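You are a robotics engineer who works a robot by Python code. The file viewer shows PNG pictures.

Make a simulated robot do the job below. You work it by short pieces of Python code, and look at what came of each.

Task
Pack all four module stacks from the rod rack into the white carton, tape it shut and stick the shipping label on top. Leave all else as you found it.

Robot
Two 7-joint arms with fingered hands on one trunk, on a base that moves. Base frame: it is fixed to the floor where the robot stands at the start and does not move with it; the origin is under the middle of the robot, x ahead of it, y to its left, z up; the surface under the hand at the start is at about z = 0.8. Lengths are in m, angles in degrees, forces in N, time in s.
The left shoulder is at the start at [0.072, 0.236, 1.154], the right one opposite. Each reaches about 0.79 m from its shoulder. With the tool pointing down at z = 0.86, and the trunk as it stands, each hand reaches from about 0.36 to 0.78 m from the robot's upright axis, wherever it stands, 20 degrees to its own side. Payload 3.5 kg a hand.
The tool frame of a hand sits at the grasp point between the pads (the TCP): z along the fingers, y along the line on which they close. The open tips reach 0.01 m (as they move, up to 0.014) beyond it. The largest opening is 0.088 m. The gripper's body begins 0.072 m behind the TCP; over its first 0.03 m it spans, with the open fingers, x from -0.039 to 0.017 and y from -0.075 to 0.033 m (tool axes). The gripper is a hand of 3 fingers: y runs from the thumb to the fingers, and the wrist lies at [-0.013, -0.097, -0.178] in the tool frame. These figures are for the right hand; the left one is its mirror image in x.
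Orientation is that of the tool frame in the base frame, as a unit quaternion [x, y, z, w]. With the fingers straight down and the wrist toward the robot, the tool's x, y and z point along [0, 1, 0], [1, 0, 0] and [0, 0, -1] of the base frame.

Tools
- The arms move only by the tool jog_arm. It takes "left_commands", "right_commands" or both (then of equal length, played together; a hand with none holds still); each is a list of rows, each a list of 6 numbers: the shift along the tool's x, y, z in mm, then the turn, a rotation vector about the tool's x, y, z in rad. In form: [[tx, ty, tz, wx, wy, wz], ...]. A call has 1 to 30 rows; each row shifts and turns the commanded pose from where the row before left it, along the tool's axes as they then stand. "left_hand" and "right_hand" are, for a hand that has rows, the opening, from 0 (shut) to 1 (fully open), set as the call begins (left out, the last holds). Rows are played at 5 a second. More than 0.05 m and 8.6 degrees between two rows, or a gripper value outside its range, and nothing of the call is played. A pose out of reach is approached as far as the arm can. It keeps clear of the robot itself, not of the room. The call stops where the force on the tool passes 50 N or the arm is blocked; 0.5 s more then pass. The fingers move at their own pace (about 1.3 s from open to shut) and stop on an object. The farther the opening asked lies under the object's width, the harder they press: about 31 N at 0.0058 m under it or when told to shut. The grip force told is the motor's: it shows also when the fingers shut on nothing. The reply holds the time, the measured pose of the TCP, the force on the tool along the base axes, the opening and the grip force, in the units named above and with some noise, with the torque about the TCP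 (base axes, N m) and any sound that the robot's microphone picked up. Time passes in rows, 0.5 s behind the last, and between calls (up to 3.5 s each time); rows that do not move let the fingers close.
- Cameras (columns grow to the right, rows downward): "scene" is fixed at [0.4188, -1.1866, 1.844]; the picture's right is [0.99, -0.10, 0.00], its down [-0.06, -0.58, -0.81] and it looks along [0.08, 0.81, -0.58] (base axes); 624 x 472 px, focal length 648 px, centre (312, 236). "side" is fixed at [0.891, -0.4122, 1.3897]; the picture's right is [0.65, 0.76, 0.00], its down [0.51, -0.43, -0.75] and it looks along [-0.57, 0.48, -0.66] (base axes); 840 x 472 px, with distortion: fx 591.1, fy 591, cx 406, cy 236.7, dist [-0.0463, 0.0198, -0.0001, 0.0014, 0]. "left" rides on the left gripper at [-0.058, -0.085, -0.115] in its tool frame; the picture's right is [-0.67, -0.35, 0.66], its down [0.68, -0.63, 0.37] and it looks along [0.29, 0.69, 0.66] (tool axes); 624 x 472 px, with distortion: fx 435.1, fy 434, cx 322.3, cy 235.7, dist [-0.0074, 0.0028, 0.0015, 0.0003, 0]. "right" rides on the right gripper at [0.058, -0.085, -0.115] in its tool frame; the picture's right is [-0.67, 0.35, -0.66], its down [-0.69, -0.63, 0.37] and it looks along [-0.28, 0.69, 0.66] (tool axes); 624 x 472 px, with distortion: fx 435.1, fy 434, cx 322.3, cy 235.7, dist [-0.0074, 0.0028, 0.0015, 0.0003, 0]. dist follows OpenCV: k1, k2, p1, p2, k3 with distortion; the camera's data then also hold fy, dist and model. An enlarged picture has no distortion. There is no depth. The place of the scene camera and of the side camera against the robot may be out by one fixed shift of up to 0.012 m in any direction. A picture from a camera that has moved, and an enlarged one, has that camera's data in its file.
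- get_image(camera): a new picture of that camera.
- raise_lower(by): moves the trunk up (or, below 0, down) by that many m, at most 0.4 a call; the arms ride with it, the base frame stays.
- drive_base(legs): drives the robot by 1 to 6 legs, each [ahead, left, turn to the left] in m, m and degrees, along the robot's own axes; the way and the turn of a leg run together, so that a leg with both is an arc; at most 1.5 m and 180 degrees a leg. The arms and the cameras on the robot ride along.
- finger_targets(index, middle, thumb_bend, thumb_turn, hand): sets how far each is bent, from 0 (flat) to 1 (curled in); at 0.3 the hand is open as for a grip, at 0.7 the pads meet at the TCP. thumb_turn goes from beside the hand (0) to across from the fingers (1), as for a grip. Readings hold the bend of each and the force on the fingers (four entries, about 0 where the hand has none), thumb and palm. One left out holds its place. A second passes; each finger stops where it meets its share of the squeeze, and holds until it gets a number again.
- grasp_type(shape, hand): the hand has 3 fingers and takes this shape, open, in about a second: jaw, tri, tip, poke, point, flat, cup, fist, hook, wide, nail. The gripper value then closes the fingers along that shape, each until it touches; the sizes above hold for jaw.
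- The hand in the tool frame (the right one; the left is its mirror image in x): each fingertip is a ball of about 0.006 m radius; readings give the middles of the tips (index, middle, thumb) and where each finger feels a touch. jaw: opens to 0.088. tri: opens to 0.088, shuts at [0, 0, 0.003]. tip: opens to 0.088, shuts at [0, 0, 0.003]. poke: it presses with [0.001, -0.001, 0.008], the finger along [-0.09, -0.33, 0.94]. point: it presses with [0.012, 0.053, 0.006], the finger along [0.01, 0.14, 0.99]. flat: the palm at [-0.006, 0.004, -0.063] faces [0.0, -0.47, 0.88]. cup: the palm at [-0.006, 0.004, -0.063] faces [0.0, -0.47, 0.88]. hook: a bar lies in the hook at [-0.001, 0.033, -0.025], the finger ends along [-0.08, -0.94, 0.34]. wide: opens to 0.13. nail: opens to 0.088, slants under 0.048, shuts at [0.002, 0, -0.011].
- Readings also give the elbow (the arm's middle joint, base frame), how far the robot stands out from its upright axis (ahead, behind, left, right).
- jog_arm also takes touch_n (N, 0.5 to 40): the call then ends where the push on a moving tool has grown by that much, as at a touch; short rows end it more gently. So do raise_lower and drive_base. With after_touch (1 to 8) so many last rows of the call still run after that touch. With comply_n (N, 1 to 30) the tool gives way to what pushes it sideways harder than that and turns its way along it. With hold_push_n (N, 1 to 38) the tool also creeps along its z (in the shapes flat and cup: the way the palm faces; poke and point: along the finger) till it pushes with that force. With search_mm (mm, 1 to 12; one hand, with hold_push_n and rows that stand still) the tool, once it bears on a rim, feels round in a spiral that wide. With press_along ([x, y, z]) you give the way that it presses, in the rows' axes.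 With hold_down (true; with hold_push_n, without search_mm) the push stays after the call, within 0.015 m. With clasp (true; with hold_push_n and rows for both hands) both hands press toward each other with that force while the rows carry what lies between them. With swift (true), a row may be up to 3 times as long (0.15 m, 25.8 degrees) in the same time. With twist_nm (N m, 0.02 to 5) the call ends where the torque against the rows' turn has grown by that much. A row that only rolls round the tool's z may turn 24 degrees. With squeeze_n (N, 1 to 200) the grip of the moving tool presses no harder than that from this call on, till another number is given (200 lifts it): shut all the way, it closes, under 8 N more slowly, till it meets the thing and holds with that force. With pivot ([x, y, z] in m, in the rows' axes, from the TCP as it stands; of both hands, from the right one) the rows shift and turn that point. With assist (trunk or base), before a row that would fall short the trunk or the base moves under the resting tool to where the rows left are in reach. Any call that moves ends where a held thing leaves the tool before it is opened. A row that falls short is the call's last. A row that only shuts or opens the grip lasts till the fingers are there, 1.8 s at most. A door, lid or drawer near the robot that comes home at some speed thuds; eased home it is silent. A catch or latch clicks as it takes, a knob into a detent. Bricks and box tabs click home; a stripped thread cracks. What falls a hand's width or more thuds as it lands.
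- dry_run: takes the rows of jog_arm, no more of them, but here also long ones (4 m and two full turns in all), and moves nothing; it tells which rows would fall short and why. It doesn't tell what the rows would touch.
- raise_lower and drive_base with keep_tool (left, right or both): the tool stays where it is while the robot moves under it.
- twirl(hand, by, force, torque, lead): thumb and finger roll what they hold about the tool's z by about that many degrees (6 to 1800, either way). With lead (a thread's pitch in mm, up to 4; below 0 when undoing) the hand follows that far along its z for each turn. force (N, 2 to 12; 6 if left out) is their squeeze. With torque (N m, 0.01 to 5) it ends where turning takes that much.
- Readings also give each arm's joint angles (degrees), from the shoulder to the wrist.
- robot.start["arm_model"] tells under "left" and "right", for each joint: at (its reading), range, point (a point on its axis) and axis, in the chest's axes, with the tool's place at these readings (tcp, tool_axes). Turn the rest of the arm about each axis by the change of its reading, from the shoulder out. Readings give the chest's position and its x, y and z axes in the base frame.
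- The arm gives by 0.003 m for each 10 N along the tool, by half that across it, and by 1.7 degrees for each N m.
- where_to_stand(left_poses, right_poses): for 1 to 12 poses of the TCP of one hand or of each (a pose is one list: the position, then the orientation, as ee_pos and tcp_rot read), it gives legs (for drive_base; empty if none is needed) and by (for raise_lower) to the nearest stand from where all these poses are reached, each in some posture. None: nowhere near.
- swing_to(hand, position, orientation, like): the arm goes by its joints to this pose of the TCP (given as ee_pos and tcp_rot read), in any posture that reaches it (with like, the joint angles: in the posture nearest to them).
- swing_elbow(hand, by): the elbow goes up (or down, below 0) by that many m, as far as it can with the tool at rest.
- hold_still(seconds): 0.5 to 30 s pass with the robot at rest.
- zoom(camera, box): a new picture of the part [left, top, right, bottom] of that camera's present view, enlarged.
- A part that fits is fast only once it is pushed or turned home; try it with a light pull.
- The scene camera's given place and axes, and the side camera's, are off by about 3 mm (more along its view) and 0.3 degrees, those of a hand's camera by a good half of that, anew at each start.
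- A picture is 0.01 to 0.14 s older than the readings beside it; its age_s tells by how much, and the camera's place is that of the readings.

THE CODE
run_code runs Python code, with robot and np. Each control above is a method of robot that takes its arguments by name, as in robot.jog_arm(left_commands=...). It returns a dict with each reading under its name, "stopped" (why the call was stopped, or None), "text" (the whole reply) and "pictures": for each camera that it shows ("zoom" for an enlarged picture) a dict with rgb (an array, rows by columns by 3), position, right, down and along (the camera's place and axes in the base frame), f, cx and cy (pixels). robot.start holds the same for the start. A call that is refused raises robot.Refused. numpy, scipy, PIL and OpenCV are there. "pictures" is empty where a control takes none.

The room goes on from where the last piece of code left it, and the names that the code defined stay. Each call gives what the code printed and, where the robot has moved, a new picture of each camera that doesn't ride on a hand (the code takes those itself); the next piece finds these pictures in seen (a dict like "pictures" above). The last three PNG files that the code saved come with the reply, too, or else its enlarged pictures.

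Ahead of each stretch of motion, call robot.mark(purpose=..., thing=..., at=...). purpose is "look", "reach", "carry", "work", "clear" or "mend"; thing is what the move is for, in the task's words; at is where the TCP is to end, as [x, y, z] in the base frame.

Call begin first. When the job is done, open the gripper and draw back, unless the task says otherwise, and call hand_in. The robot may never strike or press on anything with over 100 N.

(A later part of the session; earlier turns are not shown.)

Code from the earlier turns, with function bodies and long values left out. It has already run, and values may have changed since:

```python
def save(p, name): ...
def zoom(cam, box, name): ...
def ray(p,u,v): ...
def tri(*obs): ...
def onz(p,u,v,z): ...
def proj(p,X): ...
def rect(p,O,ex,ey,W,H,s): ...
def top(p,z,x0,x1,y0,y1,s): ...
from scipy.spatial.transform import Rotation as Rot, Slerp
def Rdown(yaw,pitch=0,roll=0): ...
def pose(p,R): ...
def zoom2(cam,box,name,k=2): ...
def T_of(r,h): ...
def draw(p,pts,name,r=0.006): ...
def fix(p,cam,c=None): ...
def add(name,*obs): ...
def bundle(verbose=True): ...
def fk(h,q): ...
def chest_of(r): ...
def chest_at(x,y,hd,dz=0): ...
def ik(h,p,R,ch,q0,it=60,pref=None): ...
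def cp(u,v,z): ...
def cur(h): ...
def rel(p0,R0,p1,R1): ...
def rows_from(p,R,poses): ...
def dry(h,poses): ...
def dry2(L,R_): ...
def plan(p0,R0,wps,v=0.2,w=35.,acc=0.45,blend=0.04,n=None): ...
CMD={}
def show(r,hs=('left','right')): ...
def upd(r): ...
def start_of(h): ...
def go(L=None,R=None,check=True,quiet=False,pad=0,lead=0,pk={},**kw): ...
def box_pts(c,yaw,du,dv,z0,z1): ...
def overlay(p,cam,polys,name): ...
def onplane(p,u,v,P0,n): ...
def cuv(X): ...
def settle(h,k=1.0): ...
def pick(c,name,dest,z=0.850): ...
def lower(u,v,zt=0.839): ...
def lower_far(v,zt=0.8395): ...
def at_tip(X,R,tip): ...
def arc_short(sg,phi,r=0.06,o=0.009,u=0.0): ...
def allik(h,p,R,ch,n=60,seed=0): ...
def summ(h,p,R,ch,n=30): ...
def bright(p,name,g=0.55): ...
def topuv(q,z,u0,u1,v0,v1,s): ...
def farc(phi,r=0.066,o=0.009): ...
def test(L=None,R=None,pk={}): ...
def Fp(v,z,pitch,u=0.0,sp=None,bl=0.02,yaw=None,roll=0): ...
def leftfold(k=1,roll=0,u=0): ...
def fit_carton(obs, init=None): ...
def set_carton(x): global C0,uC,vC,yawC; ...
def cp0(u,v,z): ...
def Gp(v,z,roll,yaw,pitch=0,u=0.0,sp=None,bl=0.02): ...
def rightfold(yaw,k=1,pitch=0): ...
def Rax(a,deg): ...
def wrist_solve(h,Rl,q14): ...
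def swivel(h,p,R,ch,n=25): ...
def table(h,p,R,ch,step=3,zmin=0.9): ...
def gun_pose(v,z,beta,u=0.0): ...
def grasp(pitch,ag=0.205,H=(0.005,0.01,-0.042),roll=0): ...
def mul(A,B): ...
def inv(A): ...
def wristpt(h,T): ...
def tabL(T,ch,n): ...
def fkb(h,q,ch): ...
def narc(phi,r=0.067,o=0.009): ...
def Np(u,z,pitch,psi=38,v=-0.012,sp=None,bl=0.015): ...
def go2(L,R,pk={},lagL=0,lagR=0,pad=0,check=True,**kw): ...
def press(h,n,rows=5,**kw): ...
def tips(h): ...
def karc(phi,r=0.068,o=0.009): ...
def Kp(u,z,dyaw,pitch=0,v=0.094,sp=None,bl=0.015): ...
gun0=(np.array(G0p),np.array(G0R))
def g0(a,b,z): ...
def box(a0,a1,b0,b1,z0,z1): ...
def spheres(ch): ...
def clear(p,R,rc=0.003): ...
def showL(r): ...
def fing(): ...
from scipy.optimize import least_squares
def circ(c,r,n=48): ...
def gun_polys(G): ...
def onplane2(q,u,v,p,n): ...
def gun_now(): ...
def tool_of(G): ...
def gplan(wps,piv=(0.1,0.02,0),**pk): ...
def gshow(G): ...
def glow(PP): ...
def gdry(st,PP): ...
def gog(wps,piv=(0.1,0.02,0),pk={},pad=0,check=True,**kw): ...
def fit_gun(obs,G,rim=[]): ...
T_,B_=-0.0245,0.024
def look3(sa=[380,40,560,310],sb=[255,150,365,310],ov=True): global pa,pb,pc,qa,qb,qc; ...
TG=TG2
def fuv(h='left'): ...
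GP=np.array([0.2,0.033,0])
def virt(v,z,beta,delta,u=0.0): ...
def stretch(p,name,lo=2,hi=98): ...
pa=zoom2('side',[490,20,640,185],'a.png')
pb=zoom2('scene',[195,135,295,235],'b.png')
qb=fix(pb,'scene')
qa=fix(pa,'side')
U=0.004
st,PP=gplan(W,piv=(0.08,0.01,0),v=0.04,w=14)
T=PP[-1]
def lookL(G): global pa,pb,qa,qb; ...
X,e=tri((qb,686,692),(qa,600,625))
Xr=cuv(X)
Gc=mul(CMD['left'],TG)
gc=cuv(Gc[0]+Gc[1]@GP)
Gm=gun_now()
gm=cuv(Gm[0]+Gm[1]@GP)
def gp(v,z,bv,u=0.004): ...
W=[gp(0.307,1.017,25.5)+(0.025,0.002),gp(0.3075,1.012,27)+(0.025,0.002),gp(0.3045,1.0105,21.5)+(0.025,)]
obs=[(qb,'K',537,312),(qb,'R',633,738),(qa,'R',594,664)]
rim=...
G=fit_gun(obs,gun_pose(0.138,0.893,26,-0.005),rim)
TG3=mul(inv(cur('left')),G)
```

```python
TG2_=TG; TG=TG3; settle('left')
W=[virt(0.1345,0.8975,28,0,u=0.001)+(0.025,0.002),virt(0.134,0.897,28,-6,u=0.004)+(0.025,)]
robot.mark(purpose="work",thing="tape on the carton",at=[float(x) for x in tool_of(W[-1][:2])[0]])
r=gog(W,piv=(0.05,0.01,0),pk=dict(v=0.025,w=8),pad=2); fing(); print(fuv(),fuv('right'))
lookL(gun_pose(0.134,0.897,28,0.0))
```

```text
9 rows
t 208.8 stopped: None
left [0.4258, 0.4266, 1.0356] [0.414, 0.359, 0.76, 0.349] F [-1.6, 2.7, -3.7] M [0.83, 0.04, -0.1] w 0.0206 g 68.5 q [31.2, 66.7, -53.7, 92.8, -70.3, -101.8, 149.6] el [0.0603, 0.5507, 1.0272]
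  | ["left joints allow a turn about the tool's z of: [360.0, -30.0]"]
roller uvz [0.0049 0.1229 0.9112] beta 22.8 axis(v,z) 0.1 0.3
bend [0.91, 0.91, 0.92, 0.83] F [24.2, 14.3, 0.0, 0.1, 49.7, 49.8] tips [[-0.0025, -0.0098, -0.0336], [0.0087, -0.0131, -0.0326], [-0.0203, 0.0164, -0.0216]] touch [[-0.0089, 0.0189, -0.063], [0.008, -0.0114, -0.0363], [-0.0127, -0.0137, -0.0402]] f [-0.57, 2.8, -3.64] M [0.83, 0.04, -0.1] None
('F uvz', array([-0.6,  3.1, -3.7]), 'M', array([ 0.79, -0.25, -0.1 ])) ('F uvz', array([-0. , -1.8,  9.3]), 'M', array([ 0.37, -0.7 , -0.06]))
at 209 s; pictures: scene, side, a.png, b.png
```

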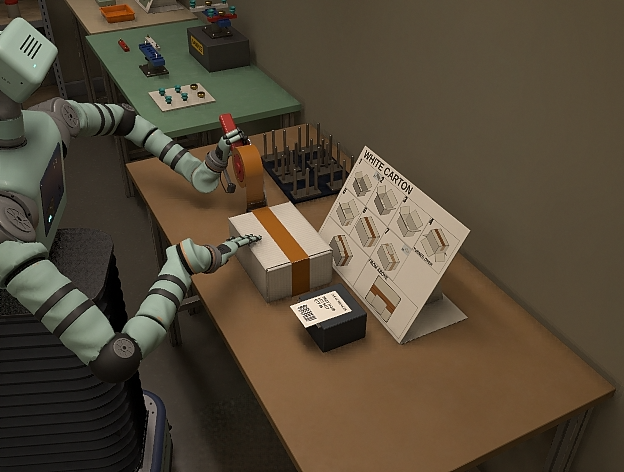

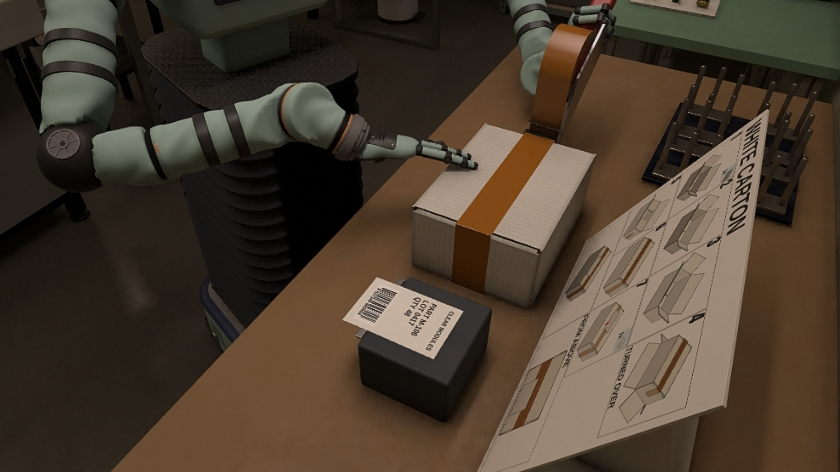

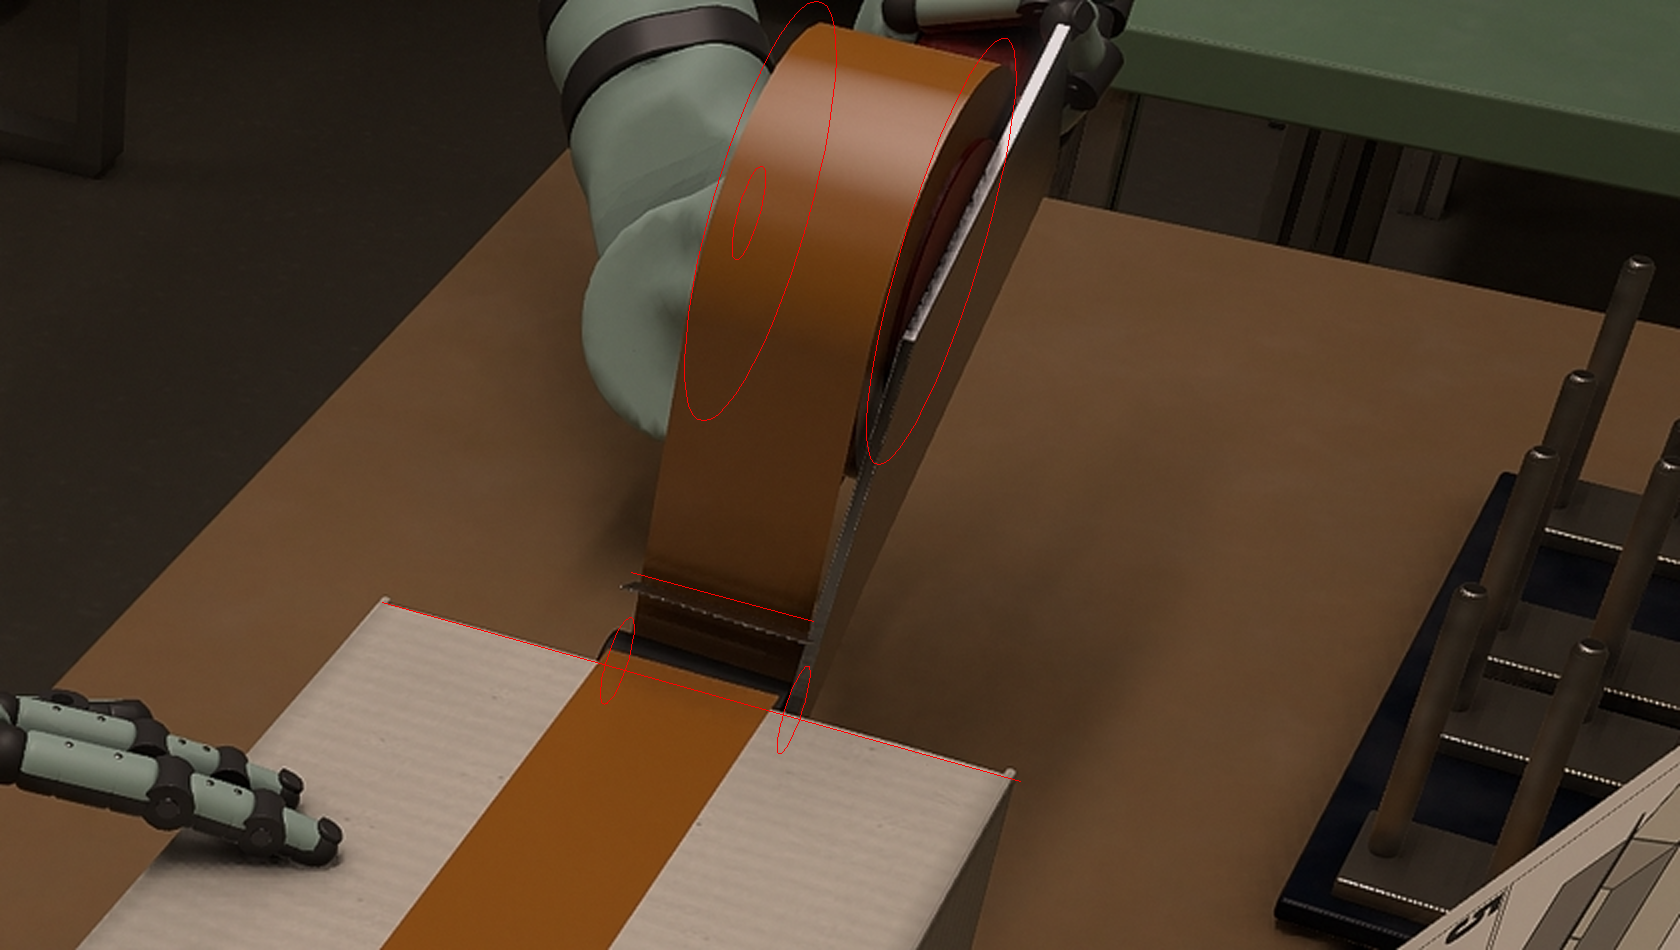

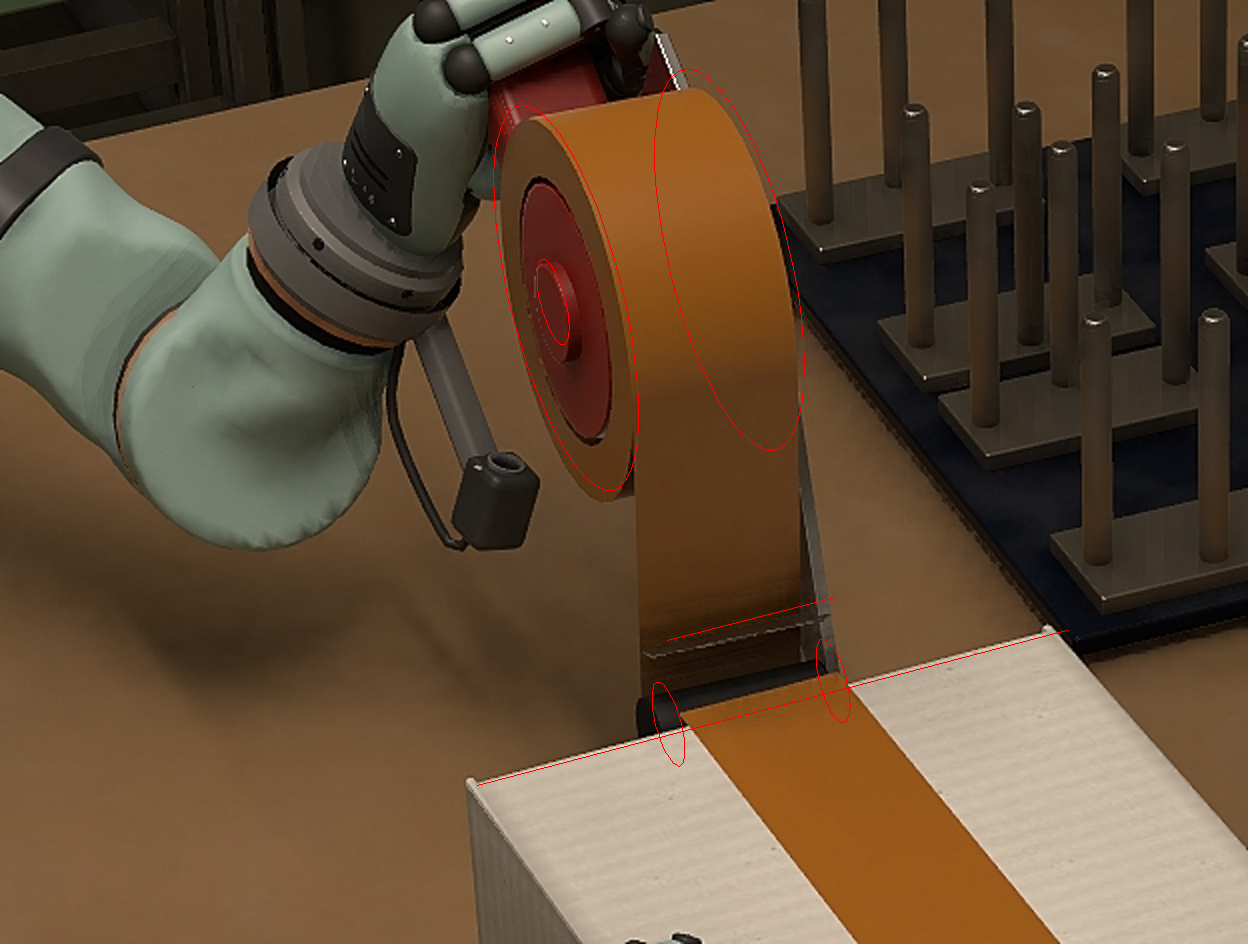

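```python
W=[virt(0.134,0.903,28,-10.5,u=0.006)+(0.025,0.002),virt(0.134,0.865,32,-11,u=0.006)+(0.035,)]
st,PP=gplan(W,piv=(0.05,0.01,0),v=0.03,w=9); print(gdry(st,PP)); T=PP[-1]; print('camera',cuv(T[0]+T[1]@[-0.058,-0.085,-0.115]).round(3),'wrist',cuv(T[0]+T[1]@[0.013,-0.097,-0.178]).round(3))
robot.mark(purpose="work",thing="tape on the carton",at=[float(x) for x in tool_of(W[-1][:2])[0]])
r=gog(W,piv=(0.05,0.01,0),pk=dict(v=0.03,w=9),pad=1); fing(); print(fuv(),fuv('right'))
lookL(gun_pose(0.134,0.858,33,0.0))
pc=zoom2('right',[0,0,624,472],'c.png')
```

```text
(9, ['every row is in reach'])
camera [-0.012  0.277  0.877] wrist [-0.072  0.351  0.867]
10 rows
t 211.2 stopped: None
left [0.4299, 0.4193, 1.0146] [0.412, 0.362, 0.758, 0.353] F [-1.8, 4.8, -3.5] M [1.03, 0.2, -0.28] w 0.0209 g 76.6 q [31.9, 63.5, -55.5, 89.5, -70.3, -104.2, 151.4] el [0.0639, 0.5406, 1.0156]
  | ["left joints allow a turn about the tool's z of: [360.0, -30.0]", 'heard: rip, rip']
roller uvz [0.0054 0.1135 0.8922] beta 22.1 axis(v,z) -0.1 0.2
bend [0.91, 0.9, 0.92, 0.84] F [22.3, 21.6, 0.0, 0.1, 55.1, 55.0] tips [[-0.0025, -0.0098, -0.0336], [0.0091, -0.0123, -0.0326], [-0.0215, 0.0169, -0.023]] touch [[-0.0082, 0.0189, -0.0634], [0.0095, 0.0083, -0.0281], [-0.0135, -0.0155, -0.0403]] f [-0.57, 2.8, -3.64] M [1.03, 0.2, -0.28] None
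('F uvz', array([-0. ,  5.1, -3.5]), 'M', array([ 1.04, -0.17, -0.28])) ('F uvz', array([ 0.2, -2.2, 10.5]), 'M', array([ 0.33, -0.69, -0.09]))
at 211 s; pictures: scene, side, a.png, b.png, c.png
```

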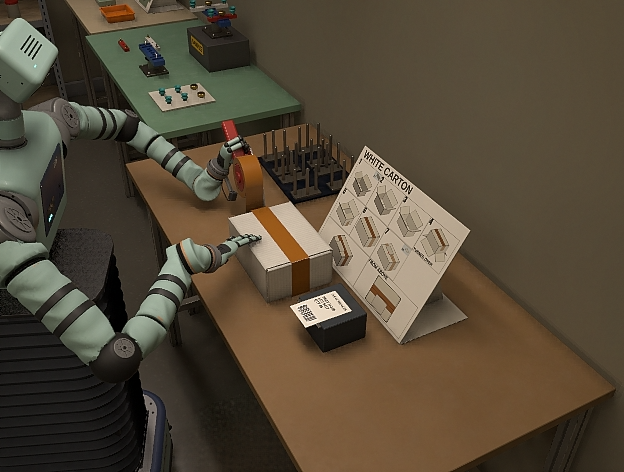

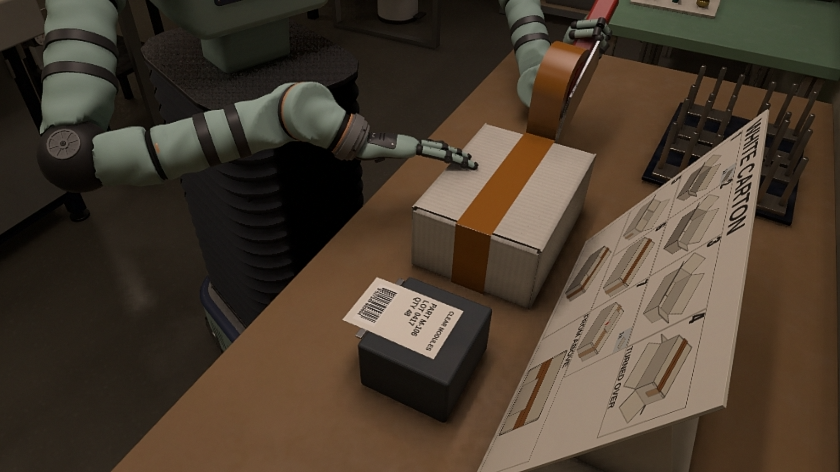

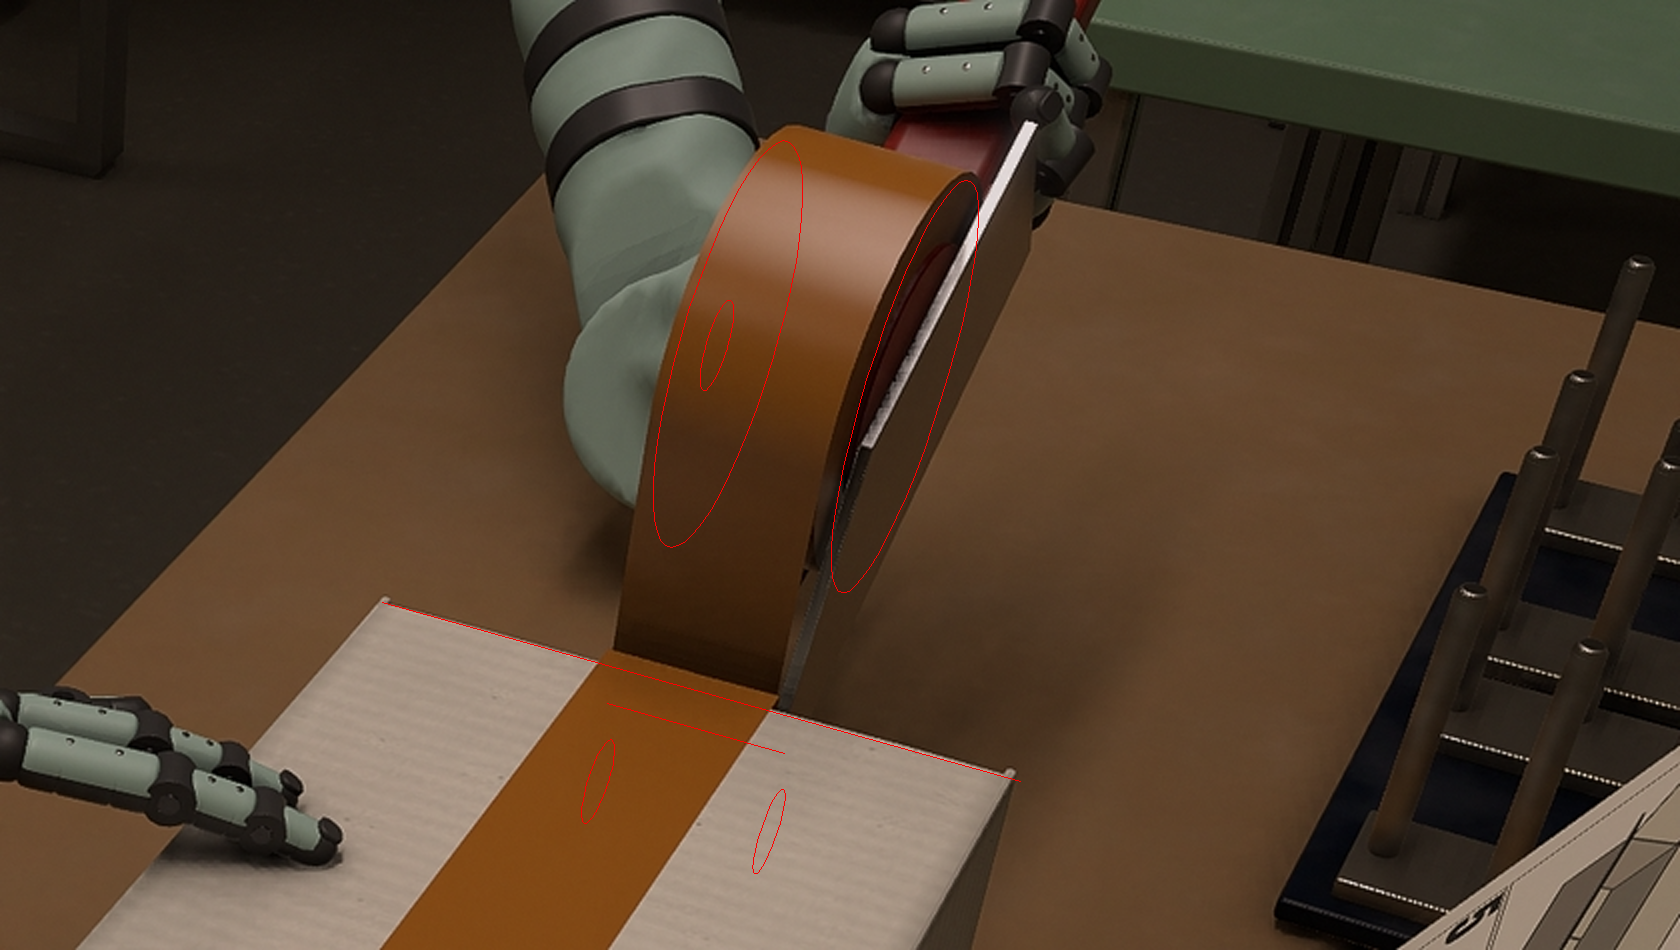

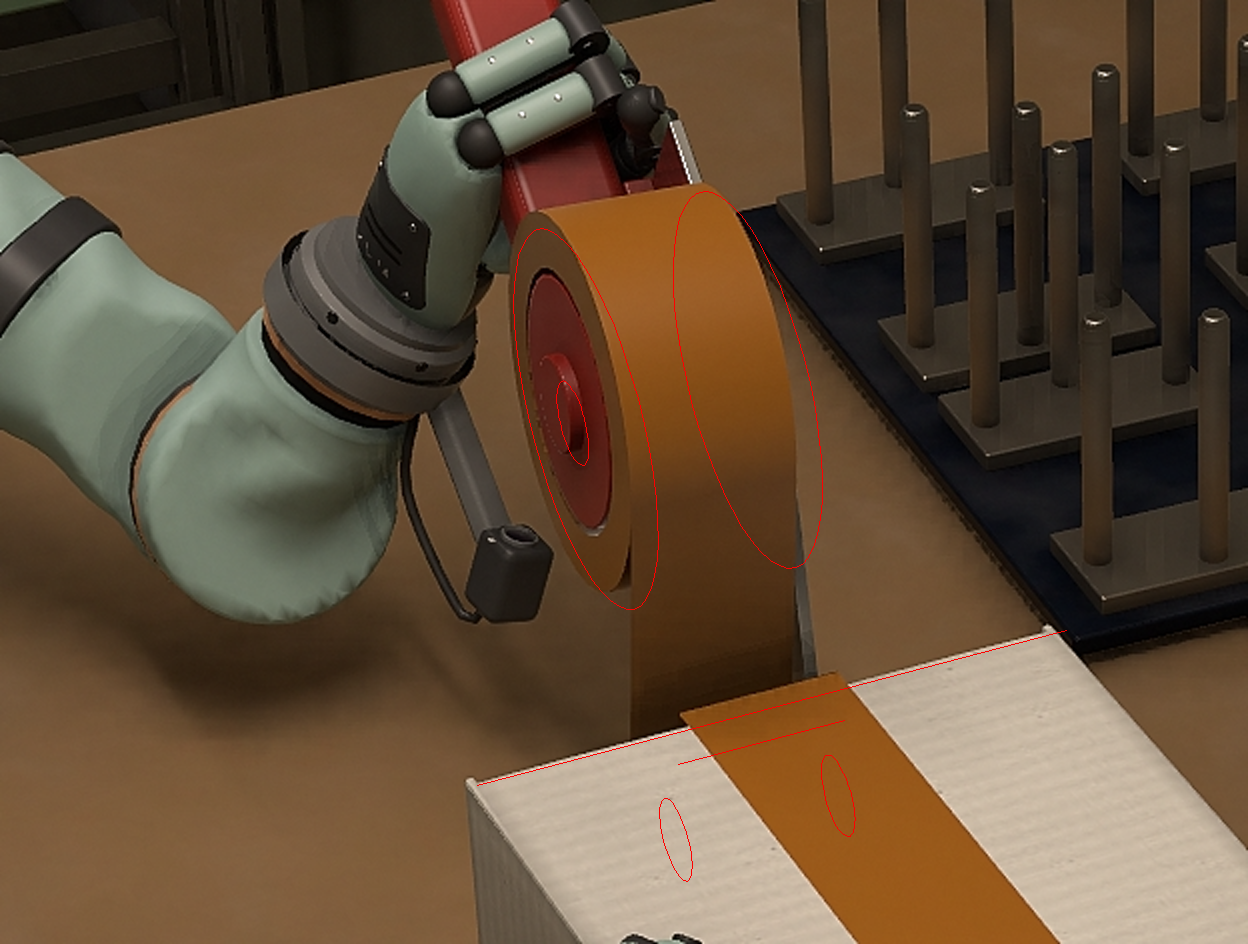

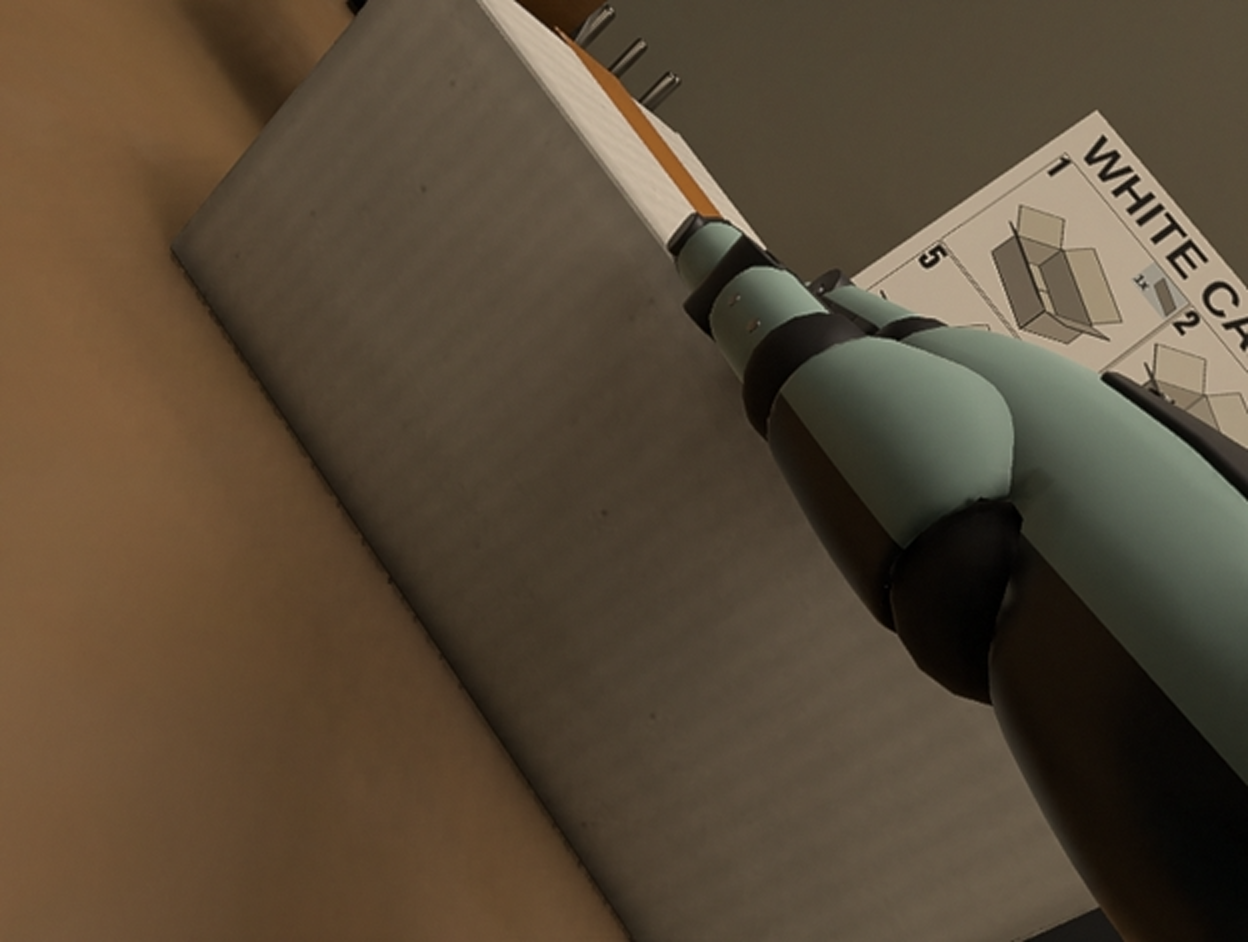

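```python
W=[virt(0.134,0.855,36,-11,u=0.010)+(0.03,0.003),virt(0.134,0.852,51,-11,u=0.012)+(0.05,)]
st,PP=gplan(W,piv=(0.03,0.01,0),v=0.04,w=14); print(gdry(st,PP))
robot.mark(purpose="work",thing="tape on the carton",at=[float(x) for x in tool_of(W[-1][:2])[0]])
r=gog(W,piv=(0.03,0.01,0),pk=dict(v=0.04,w=14),pad=1); fing(); print(fuv(),fuv('right'))
lookL(gun_pose(0.134,0.849,51,0.0))
pc=zoom2('right',[60,0,360,150],'c.png')
```

```text
(7, ['every row is in reach'])
8 rows
t 212.9 stopped: None
left [0.4552, 0.3676, 1.0452] [0.505, 0.263, 0.779, 0.264] F [-2.0, 4.2, -2.0] M [0.97, 0.1, -0.06] w 0.0209 g 76.9 q [42.8, 71.6, -64.7, 98.2, -74.7, -85.7, 130.1] el [0.0862, 0.5553, 1.0714]
  | ["left joints allow a turn about the tool's z of: [210.0, -50.0]", 'heard: snap']
roller uvz [0.0105 0.1052 0.8714] beta 40.9 axis(v,z) -0.1 -0.1
bend [0.91, 0.9, 0.92, 0.84] F [22.2, 21.5, 0.1, 0.0, 56.8, 53.8] tips [[-0.0025, -0.0098, -0.0336], [0.0091, -0.0123, -0.0326], [-0.0226, 0.017, -0.0216]] touch [[-0.0077, 0.0186, -0.0633], [0.0093, 0.0081, -0.0283], [-0.0128, -0.0152, -0.0407]] f [-0.57, 2.8, -3.64] M [0.97, 0.1, -0.06] None
('F uvz', array([-0.4,  4.6, -2. ]), 'M', array([ 0.94, -0.24, -0.06])) ('F uvz', array([ 0.7, -1.2, 10.3]), 'M', array([ 0.34, -0.72, -0.06]))
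at 213 s; pictures: scene, side, a.png, b.png, c.png
```

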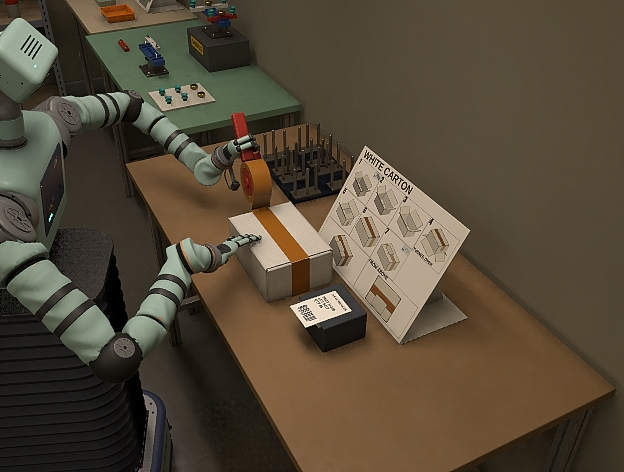

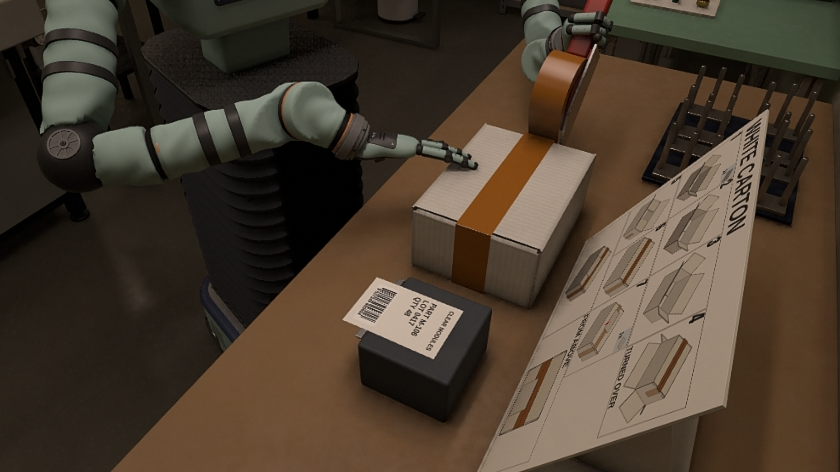

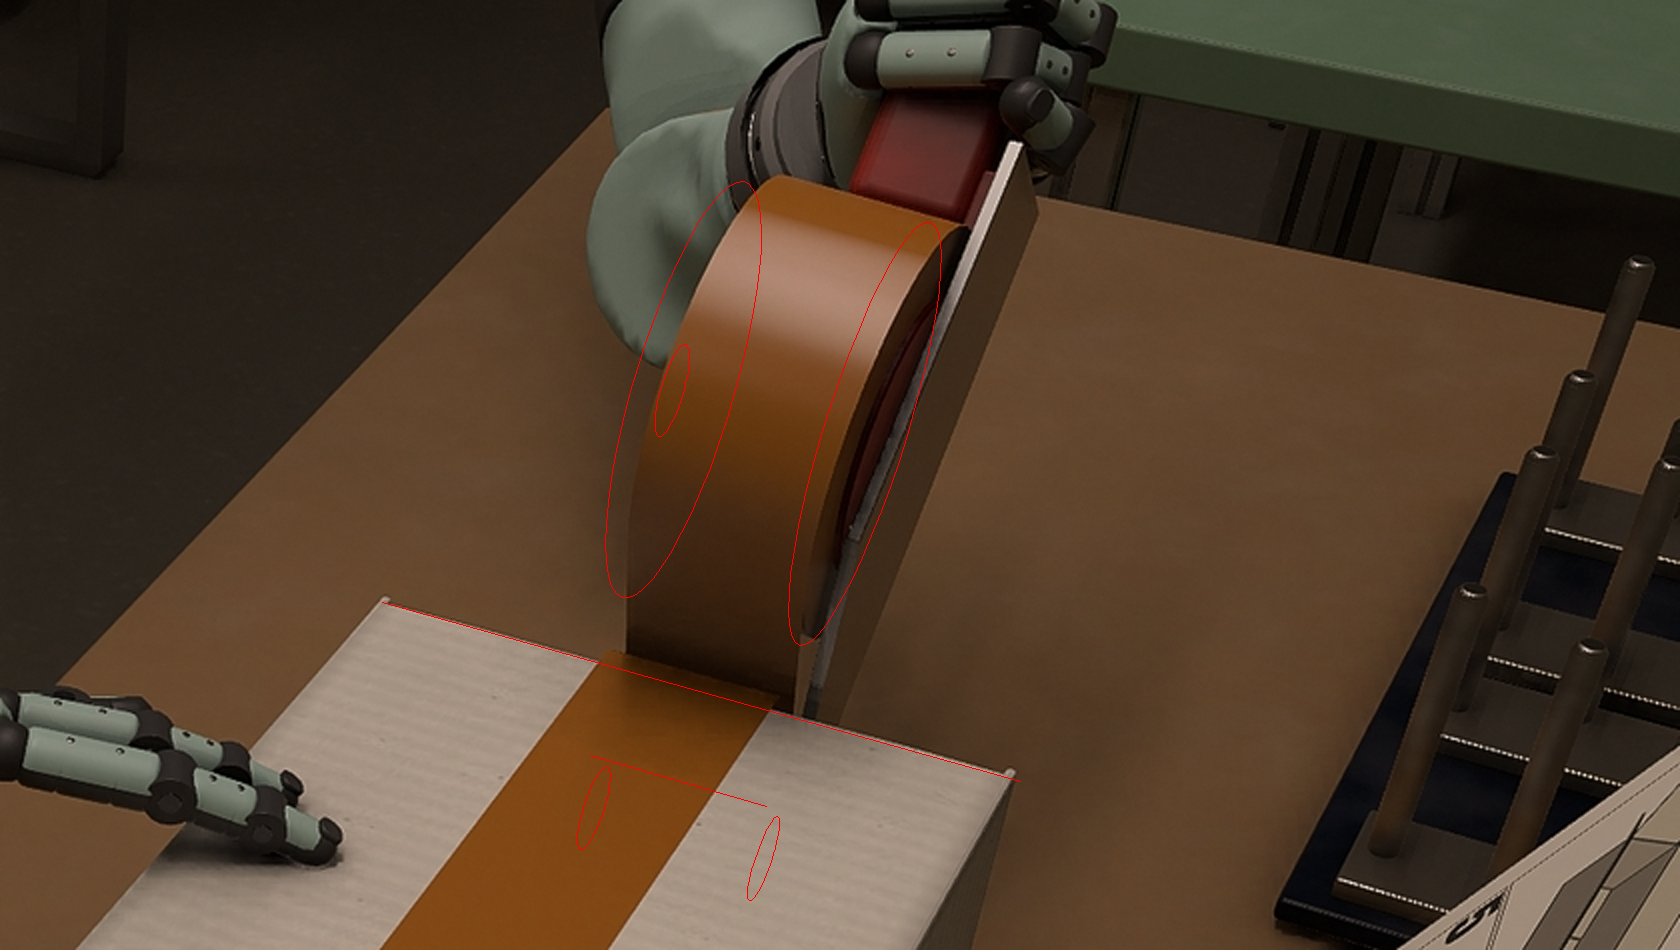

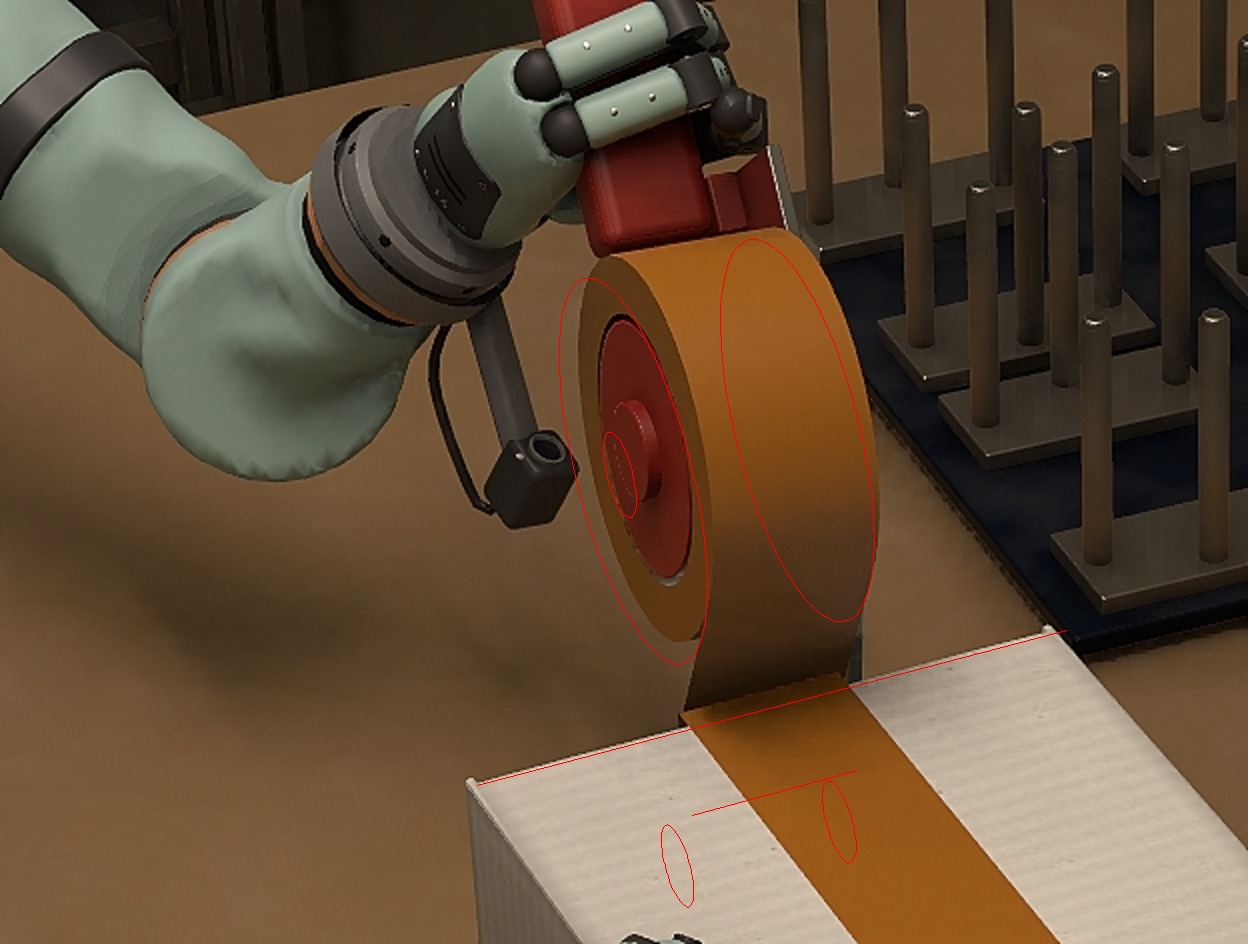

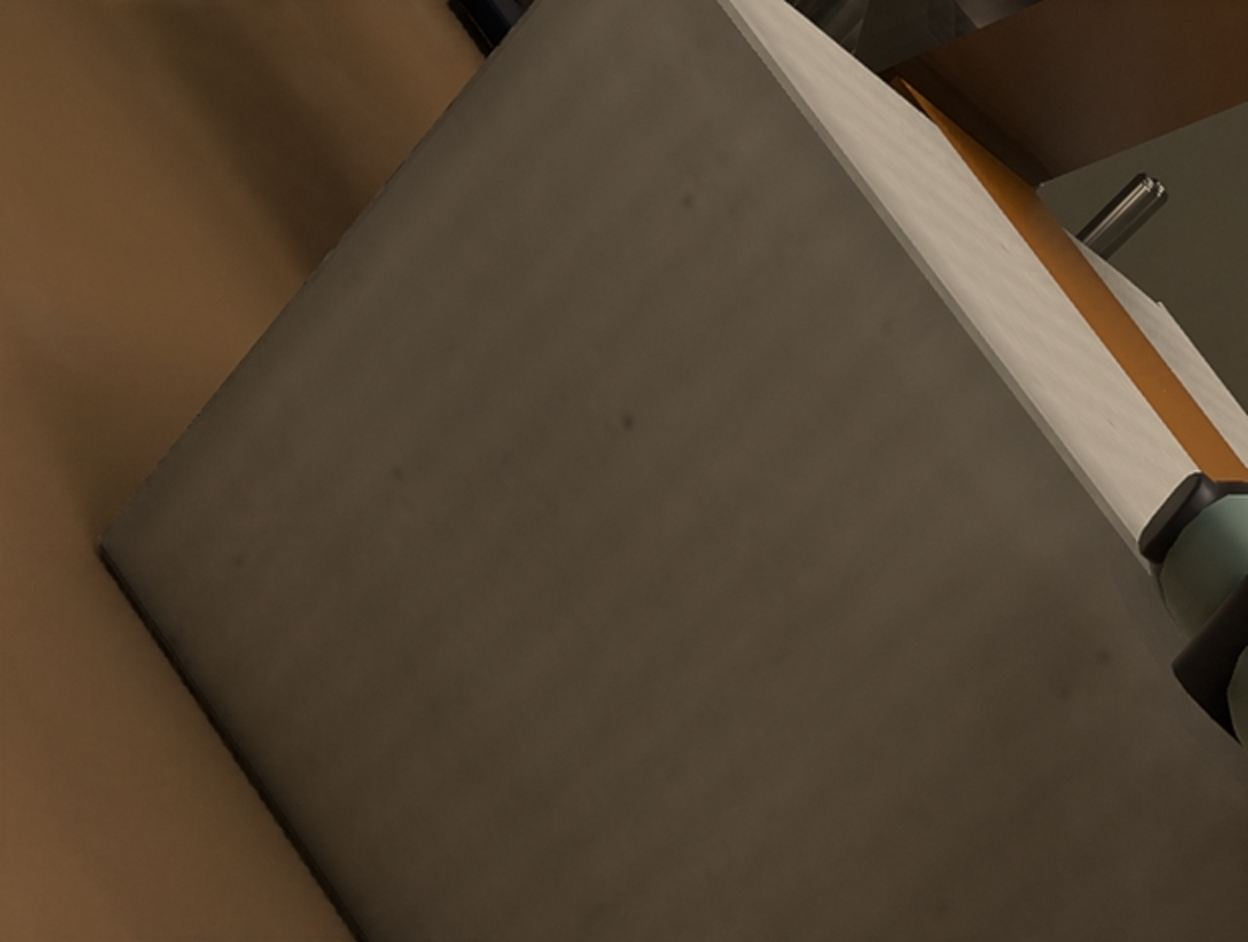

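```python
def gun_lie(tilt,roll,dz,db=0.0,da=0.0):
    R=gun0[1]@Rot.from_euler('y',tilt,degrees=True).as_matrix()@Rot.from_euler('x',roll,degrees=True).as_matrix()
    return gun0[0]+gun0[1]@[da,db,0]+[0,0,dz],R
Gd=gun_lie(11,15,0.0); print(Gd[1].round(2))
def ypr(R):
    s=least_squares(lambda x:(Rdown(*x)-R).ravel(),[30,0,0]); return s.x.round(1)
for nm,T in (('TG2',TG2_),('TG3',TG3)):
    p,R=mul(Gd,inv(T)); print(nm,p.round(4),ypr(R))
TG=TG3; settle('left')
W=[gun_pose(0.150,0.872,41,0.010)+(0.08,0.015),gun_pose(0.185,0.905,38,0.010)+(0.12,0.03),gun_lie(11,15,0.05,db=-0.002)+(0.15,)]
st,PP=gplan(W,v=0.15,w=34); glow(PP[::2]); print(gdry(st,PP)); rows=np.array(rows_from(*st,PP)); print(np.linalg.norm(rows[:,:3],axis=1).max(),np.degrees(np.linalg.norm(rows[:,3:],axis=1).max()))
print('min v of gun',[round(min(cuv(x)[1] for x in np.vstack(gun_polys(mul(T,TG))[:6]) if x[2]<0.915),3) for T in PP[::2] if np.vstack(gun_polys(mul(T,TG))[:6])[:,2].min()<0.915])
```

```text
[[-0.52  0.79 -0.32]
 [ 0.83  0.56  0.02]
 [ 0.19 -0.25 -0.95]]
TG2 [0.3339 0.5151 0.8108] [24.2 -6.2 11.4]
TG3 [0.3233 0.5196 0.8149] [29.  -7.2 16.7]
roller uvz [0.0109 0.1129 0.8731] beta 40.2 axis(v,z) -0.0 -0.0 low [-0.015  0.114  0.861] umax 0.036 wrist [-0.07  0.35  0.92]
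roller uvz [0.0102 0.1451 0.8735] beta 40.7 axis(v,z) -0.0 -0.0 low [-0.015  0.146  0.862] umax 0.035 wrist [-0.07  0.38  0.93]
roller uvz [0.0095 0.1786 0.8984] beta 38.4 axis(v,z) 0.4 -0.6 low [0.033 0.179 0.886] umax 0.035 wrist [-0.07  0.42  0.94]
roller uvz [0.0025 0.1867 0.8991] beta 34.8 axis(v,z) 5.2 -10.1 low [0.024 0.188 0.883] umax 0.051 wrist [-0.09  0.42  0.94]
roller uvz [-0.0045  0.1877  0.8949] beta 30.8 axis(v,z) 10.3 -21.9 low [0.013 0.192 0.875] umax 0.069 wrist [-0.11  0.41  0.95]
roller uvz [-0.0095  0.1883  0.8926] beta 26.4 axis(v,z) 14.4 -34.7 low [0.003 0.193 0.869] umax 0.084 wrist [-0.13  0.4   0.95]
roller uvz [-0.0121  0.1889  0.8916] beta 22.0 axis(v,z) 16.8 -48.0 low [-0.005  0.191  0.866] umax 0.095 wrist [-0.15  0.39  0.97]
roller uvz [-0.0117  0.1902  0.891 ] beta 18.1 axis(v,z) 17.1 -61.0 low [-0.011  0.191  0.864] umax 0.1 wrist [-0.15  0.38  0.98]
roller uvz [-0.0087  0.1926  0.8898] beta 14.9 axis(v,z) 15.4 -72.1 low [-0.01   0.189  0.863] umax 0.099 wrist [-0.15  0.37  1.  ]
roller uvz [-0.0037  0.1964  0.8871] beta 12.7 axis(v,z) 12.1 -77.2 low [-0.002  0.19   0.861] umax 0.097 wrist [-0.14  0.37  1.01]
roller uvz [0.0019 0.2013 0.883 ] beta 11.4 axis(v,z) 8.1 -72.9 low [0.079 0.298 0.851] umax 0.097 wrist [-0.13  0.37  1.02]
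(22, ['every row is in reach'])
24.265813524153376 7.59353528663382
min v of gun [np.float64(0.101), np.float64(0.133), np.float64(0.166), np.float64(0.172), np.float64(0.171), np.float64(0.17), np.float64(0.17), np.float64(0.171), np.float64(0.174), np.float64(0.179), np.float64(0.186)]
at 213 s; pictures: scene, side
```

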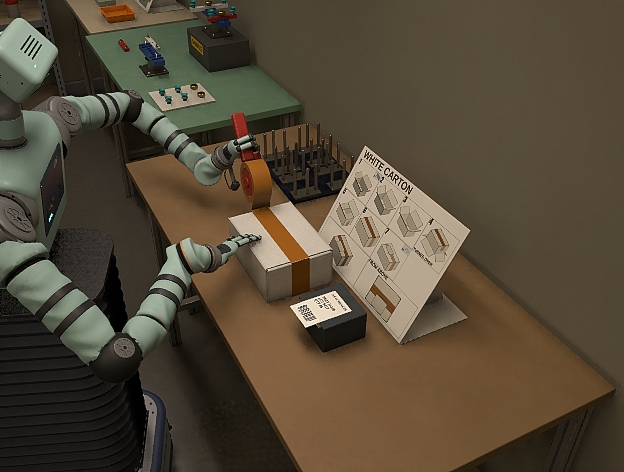

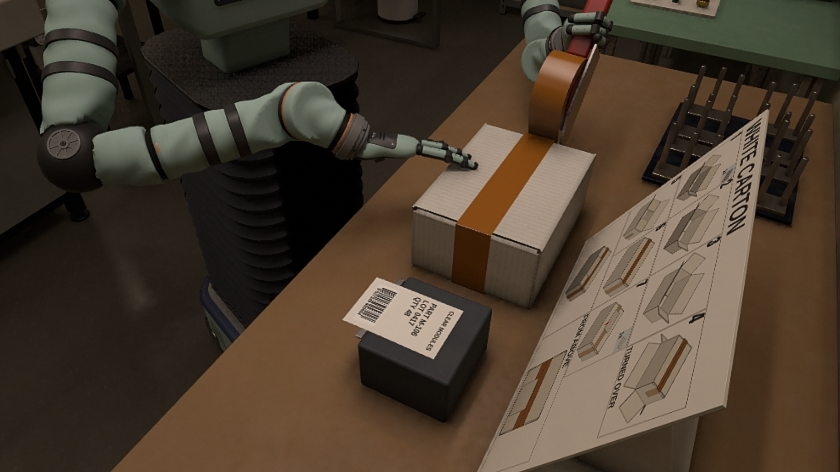

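```python
Th=(np.array([0.337,0.513,0.866]),Rdown(27,-8,10))
W[-1]=mul(Th,TG)+(0.15,)
st,PP=gplan(W,v=0.15,w=34); glow(PP[-1:])
robot.mark(purpose="carry",thing="tape gun",at=[float(x) for x in Th[0]])
r=gog(W,pk=dict(v=0.15,w=34),pad=1); fing(); print(fuv(),fuv('right'))
pa=zoom2('side',[500,20,660,175],'a.png'); pb=zoom2('scene',[185,140,290,225],'b.png'); qb=fix(pb,'scene'); qa=fix(pa,'side'); pc=zoom2('left',[0,0,624,472],'c.png'); qc=fix(pc,'left')
```

```text
roller uvz [0.0036 0.1947 0.9084] beta 4.4 axis(v,z) 1.8 -74.8 low [0.089 0.304 0.864] umax 0.102 wrist [-0.12  0.38  1.03]
23 rows
t 218.1 stopped: None
left [0.3384, 0.5125, 0.8653] [0.512, 0.852, 0.103, -0.037] F [-0.6, 0.1, -4.0] M [0.31, 0.24, -0.04] w 0.0229 g 74.8 q [35.8, 92.5, -53.7, 120.7, 49.6, -77.3, 110.6] el [0.0275, 0.5866, 1.1583]
  | ["left joints allow a turn about the tool's z of: [40.0, -50.0]"]
roller uvz [0.0059 0.1939 0.9085] beta 4.2 axis(v,z) 1.5 -74.8
bend [0.91, 0.92, 0.92, 0.82] F [32.9, 8.4, 0.1, 0.0, 60.9, 48.0] tips [[0.0003, -0.011, -0.0346], [0.009, -0.0141, -0.0355], [-0.0242, 0.0172, -0.0233]] touch [[-0.0085, 0.0197, -0.0629], [0.0085, -0.0137, -0.0374], [-0.0158, -0.0134, -0.0409]] f [-0.57, 2.8, -3.64] M [0.31, 0.24, -0.04] None
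('F uvz', array([-0.5,  0.3, -4. ]), 'M', array([ 0.37,  0.12, -0.04])) ('F uvz', array([ 0.8, -0.8,  9.8]), 'M', array([ 0.31, -0.68, -0.08]))
at 218 s; pictures: scene, side, a.png, b.png, c.png
```

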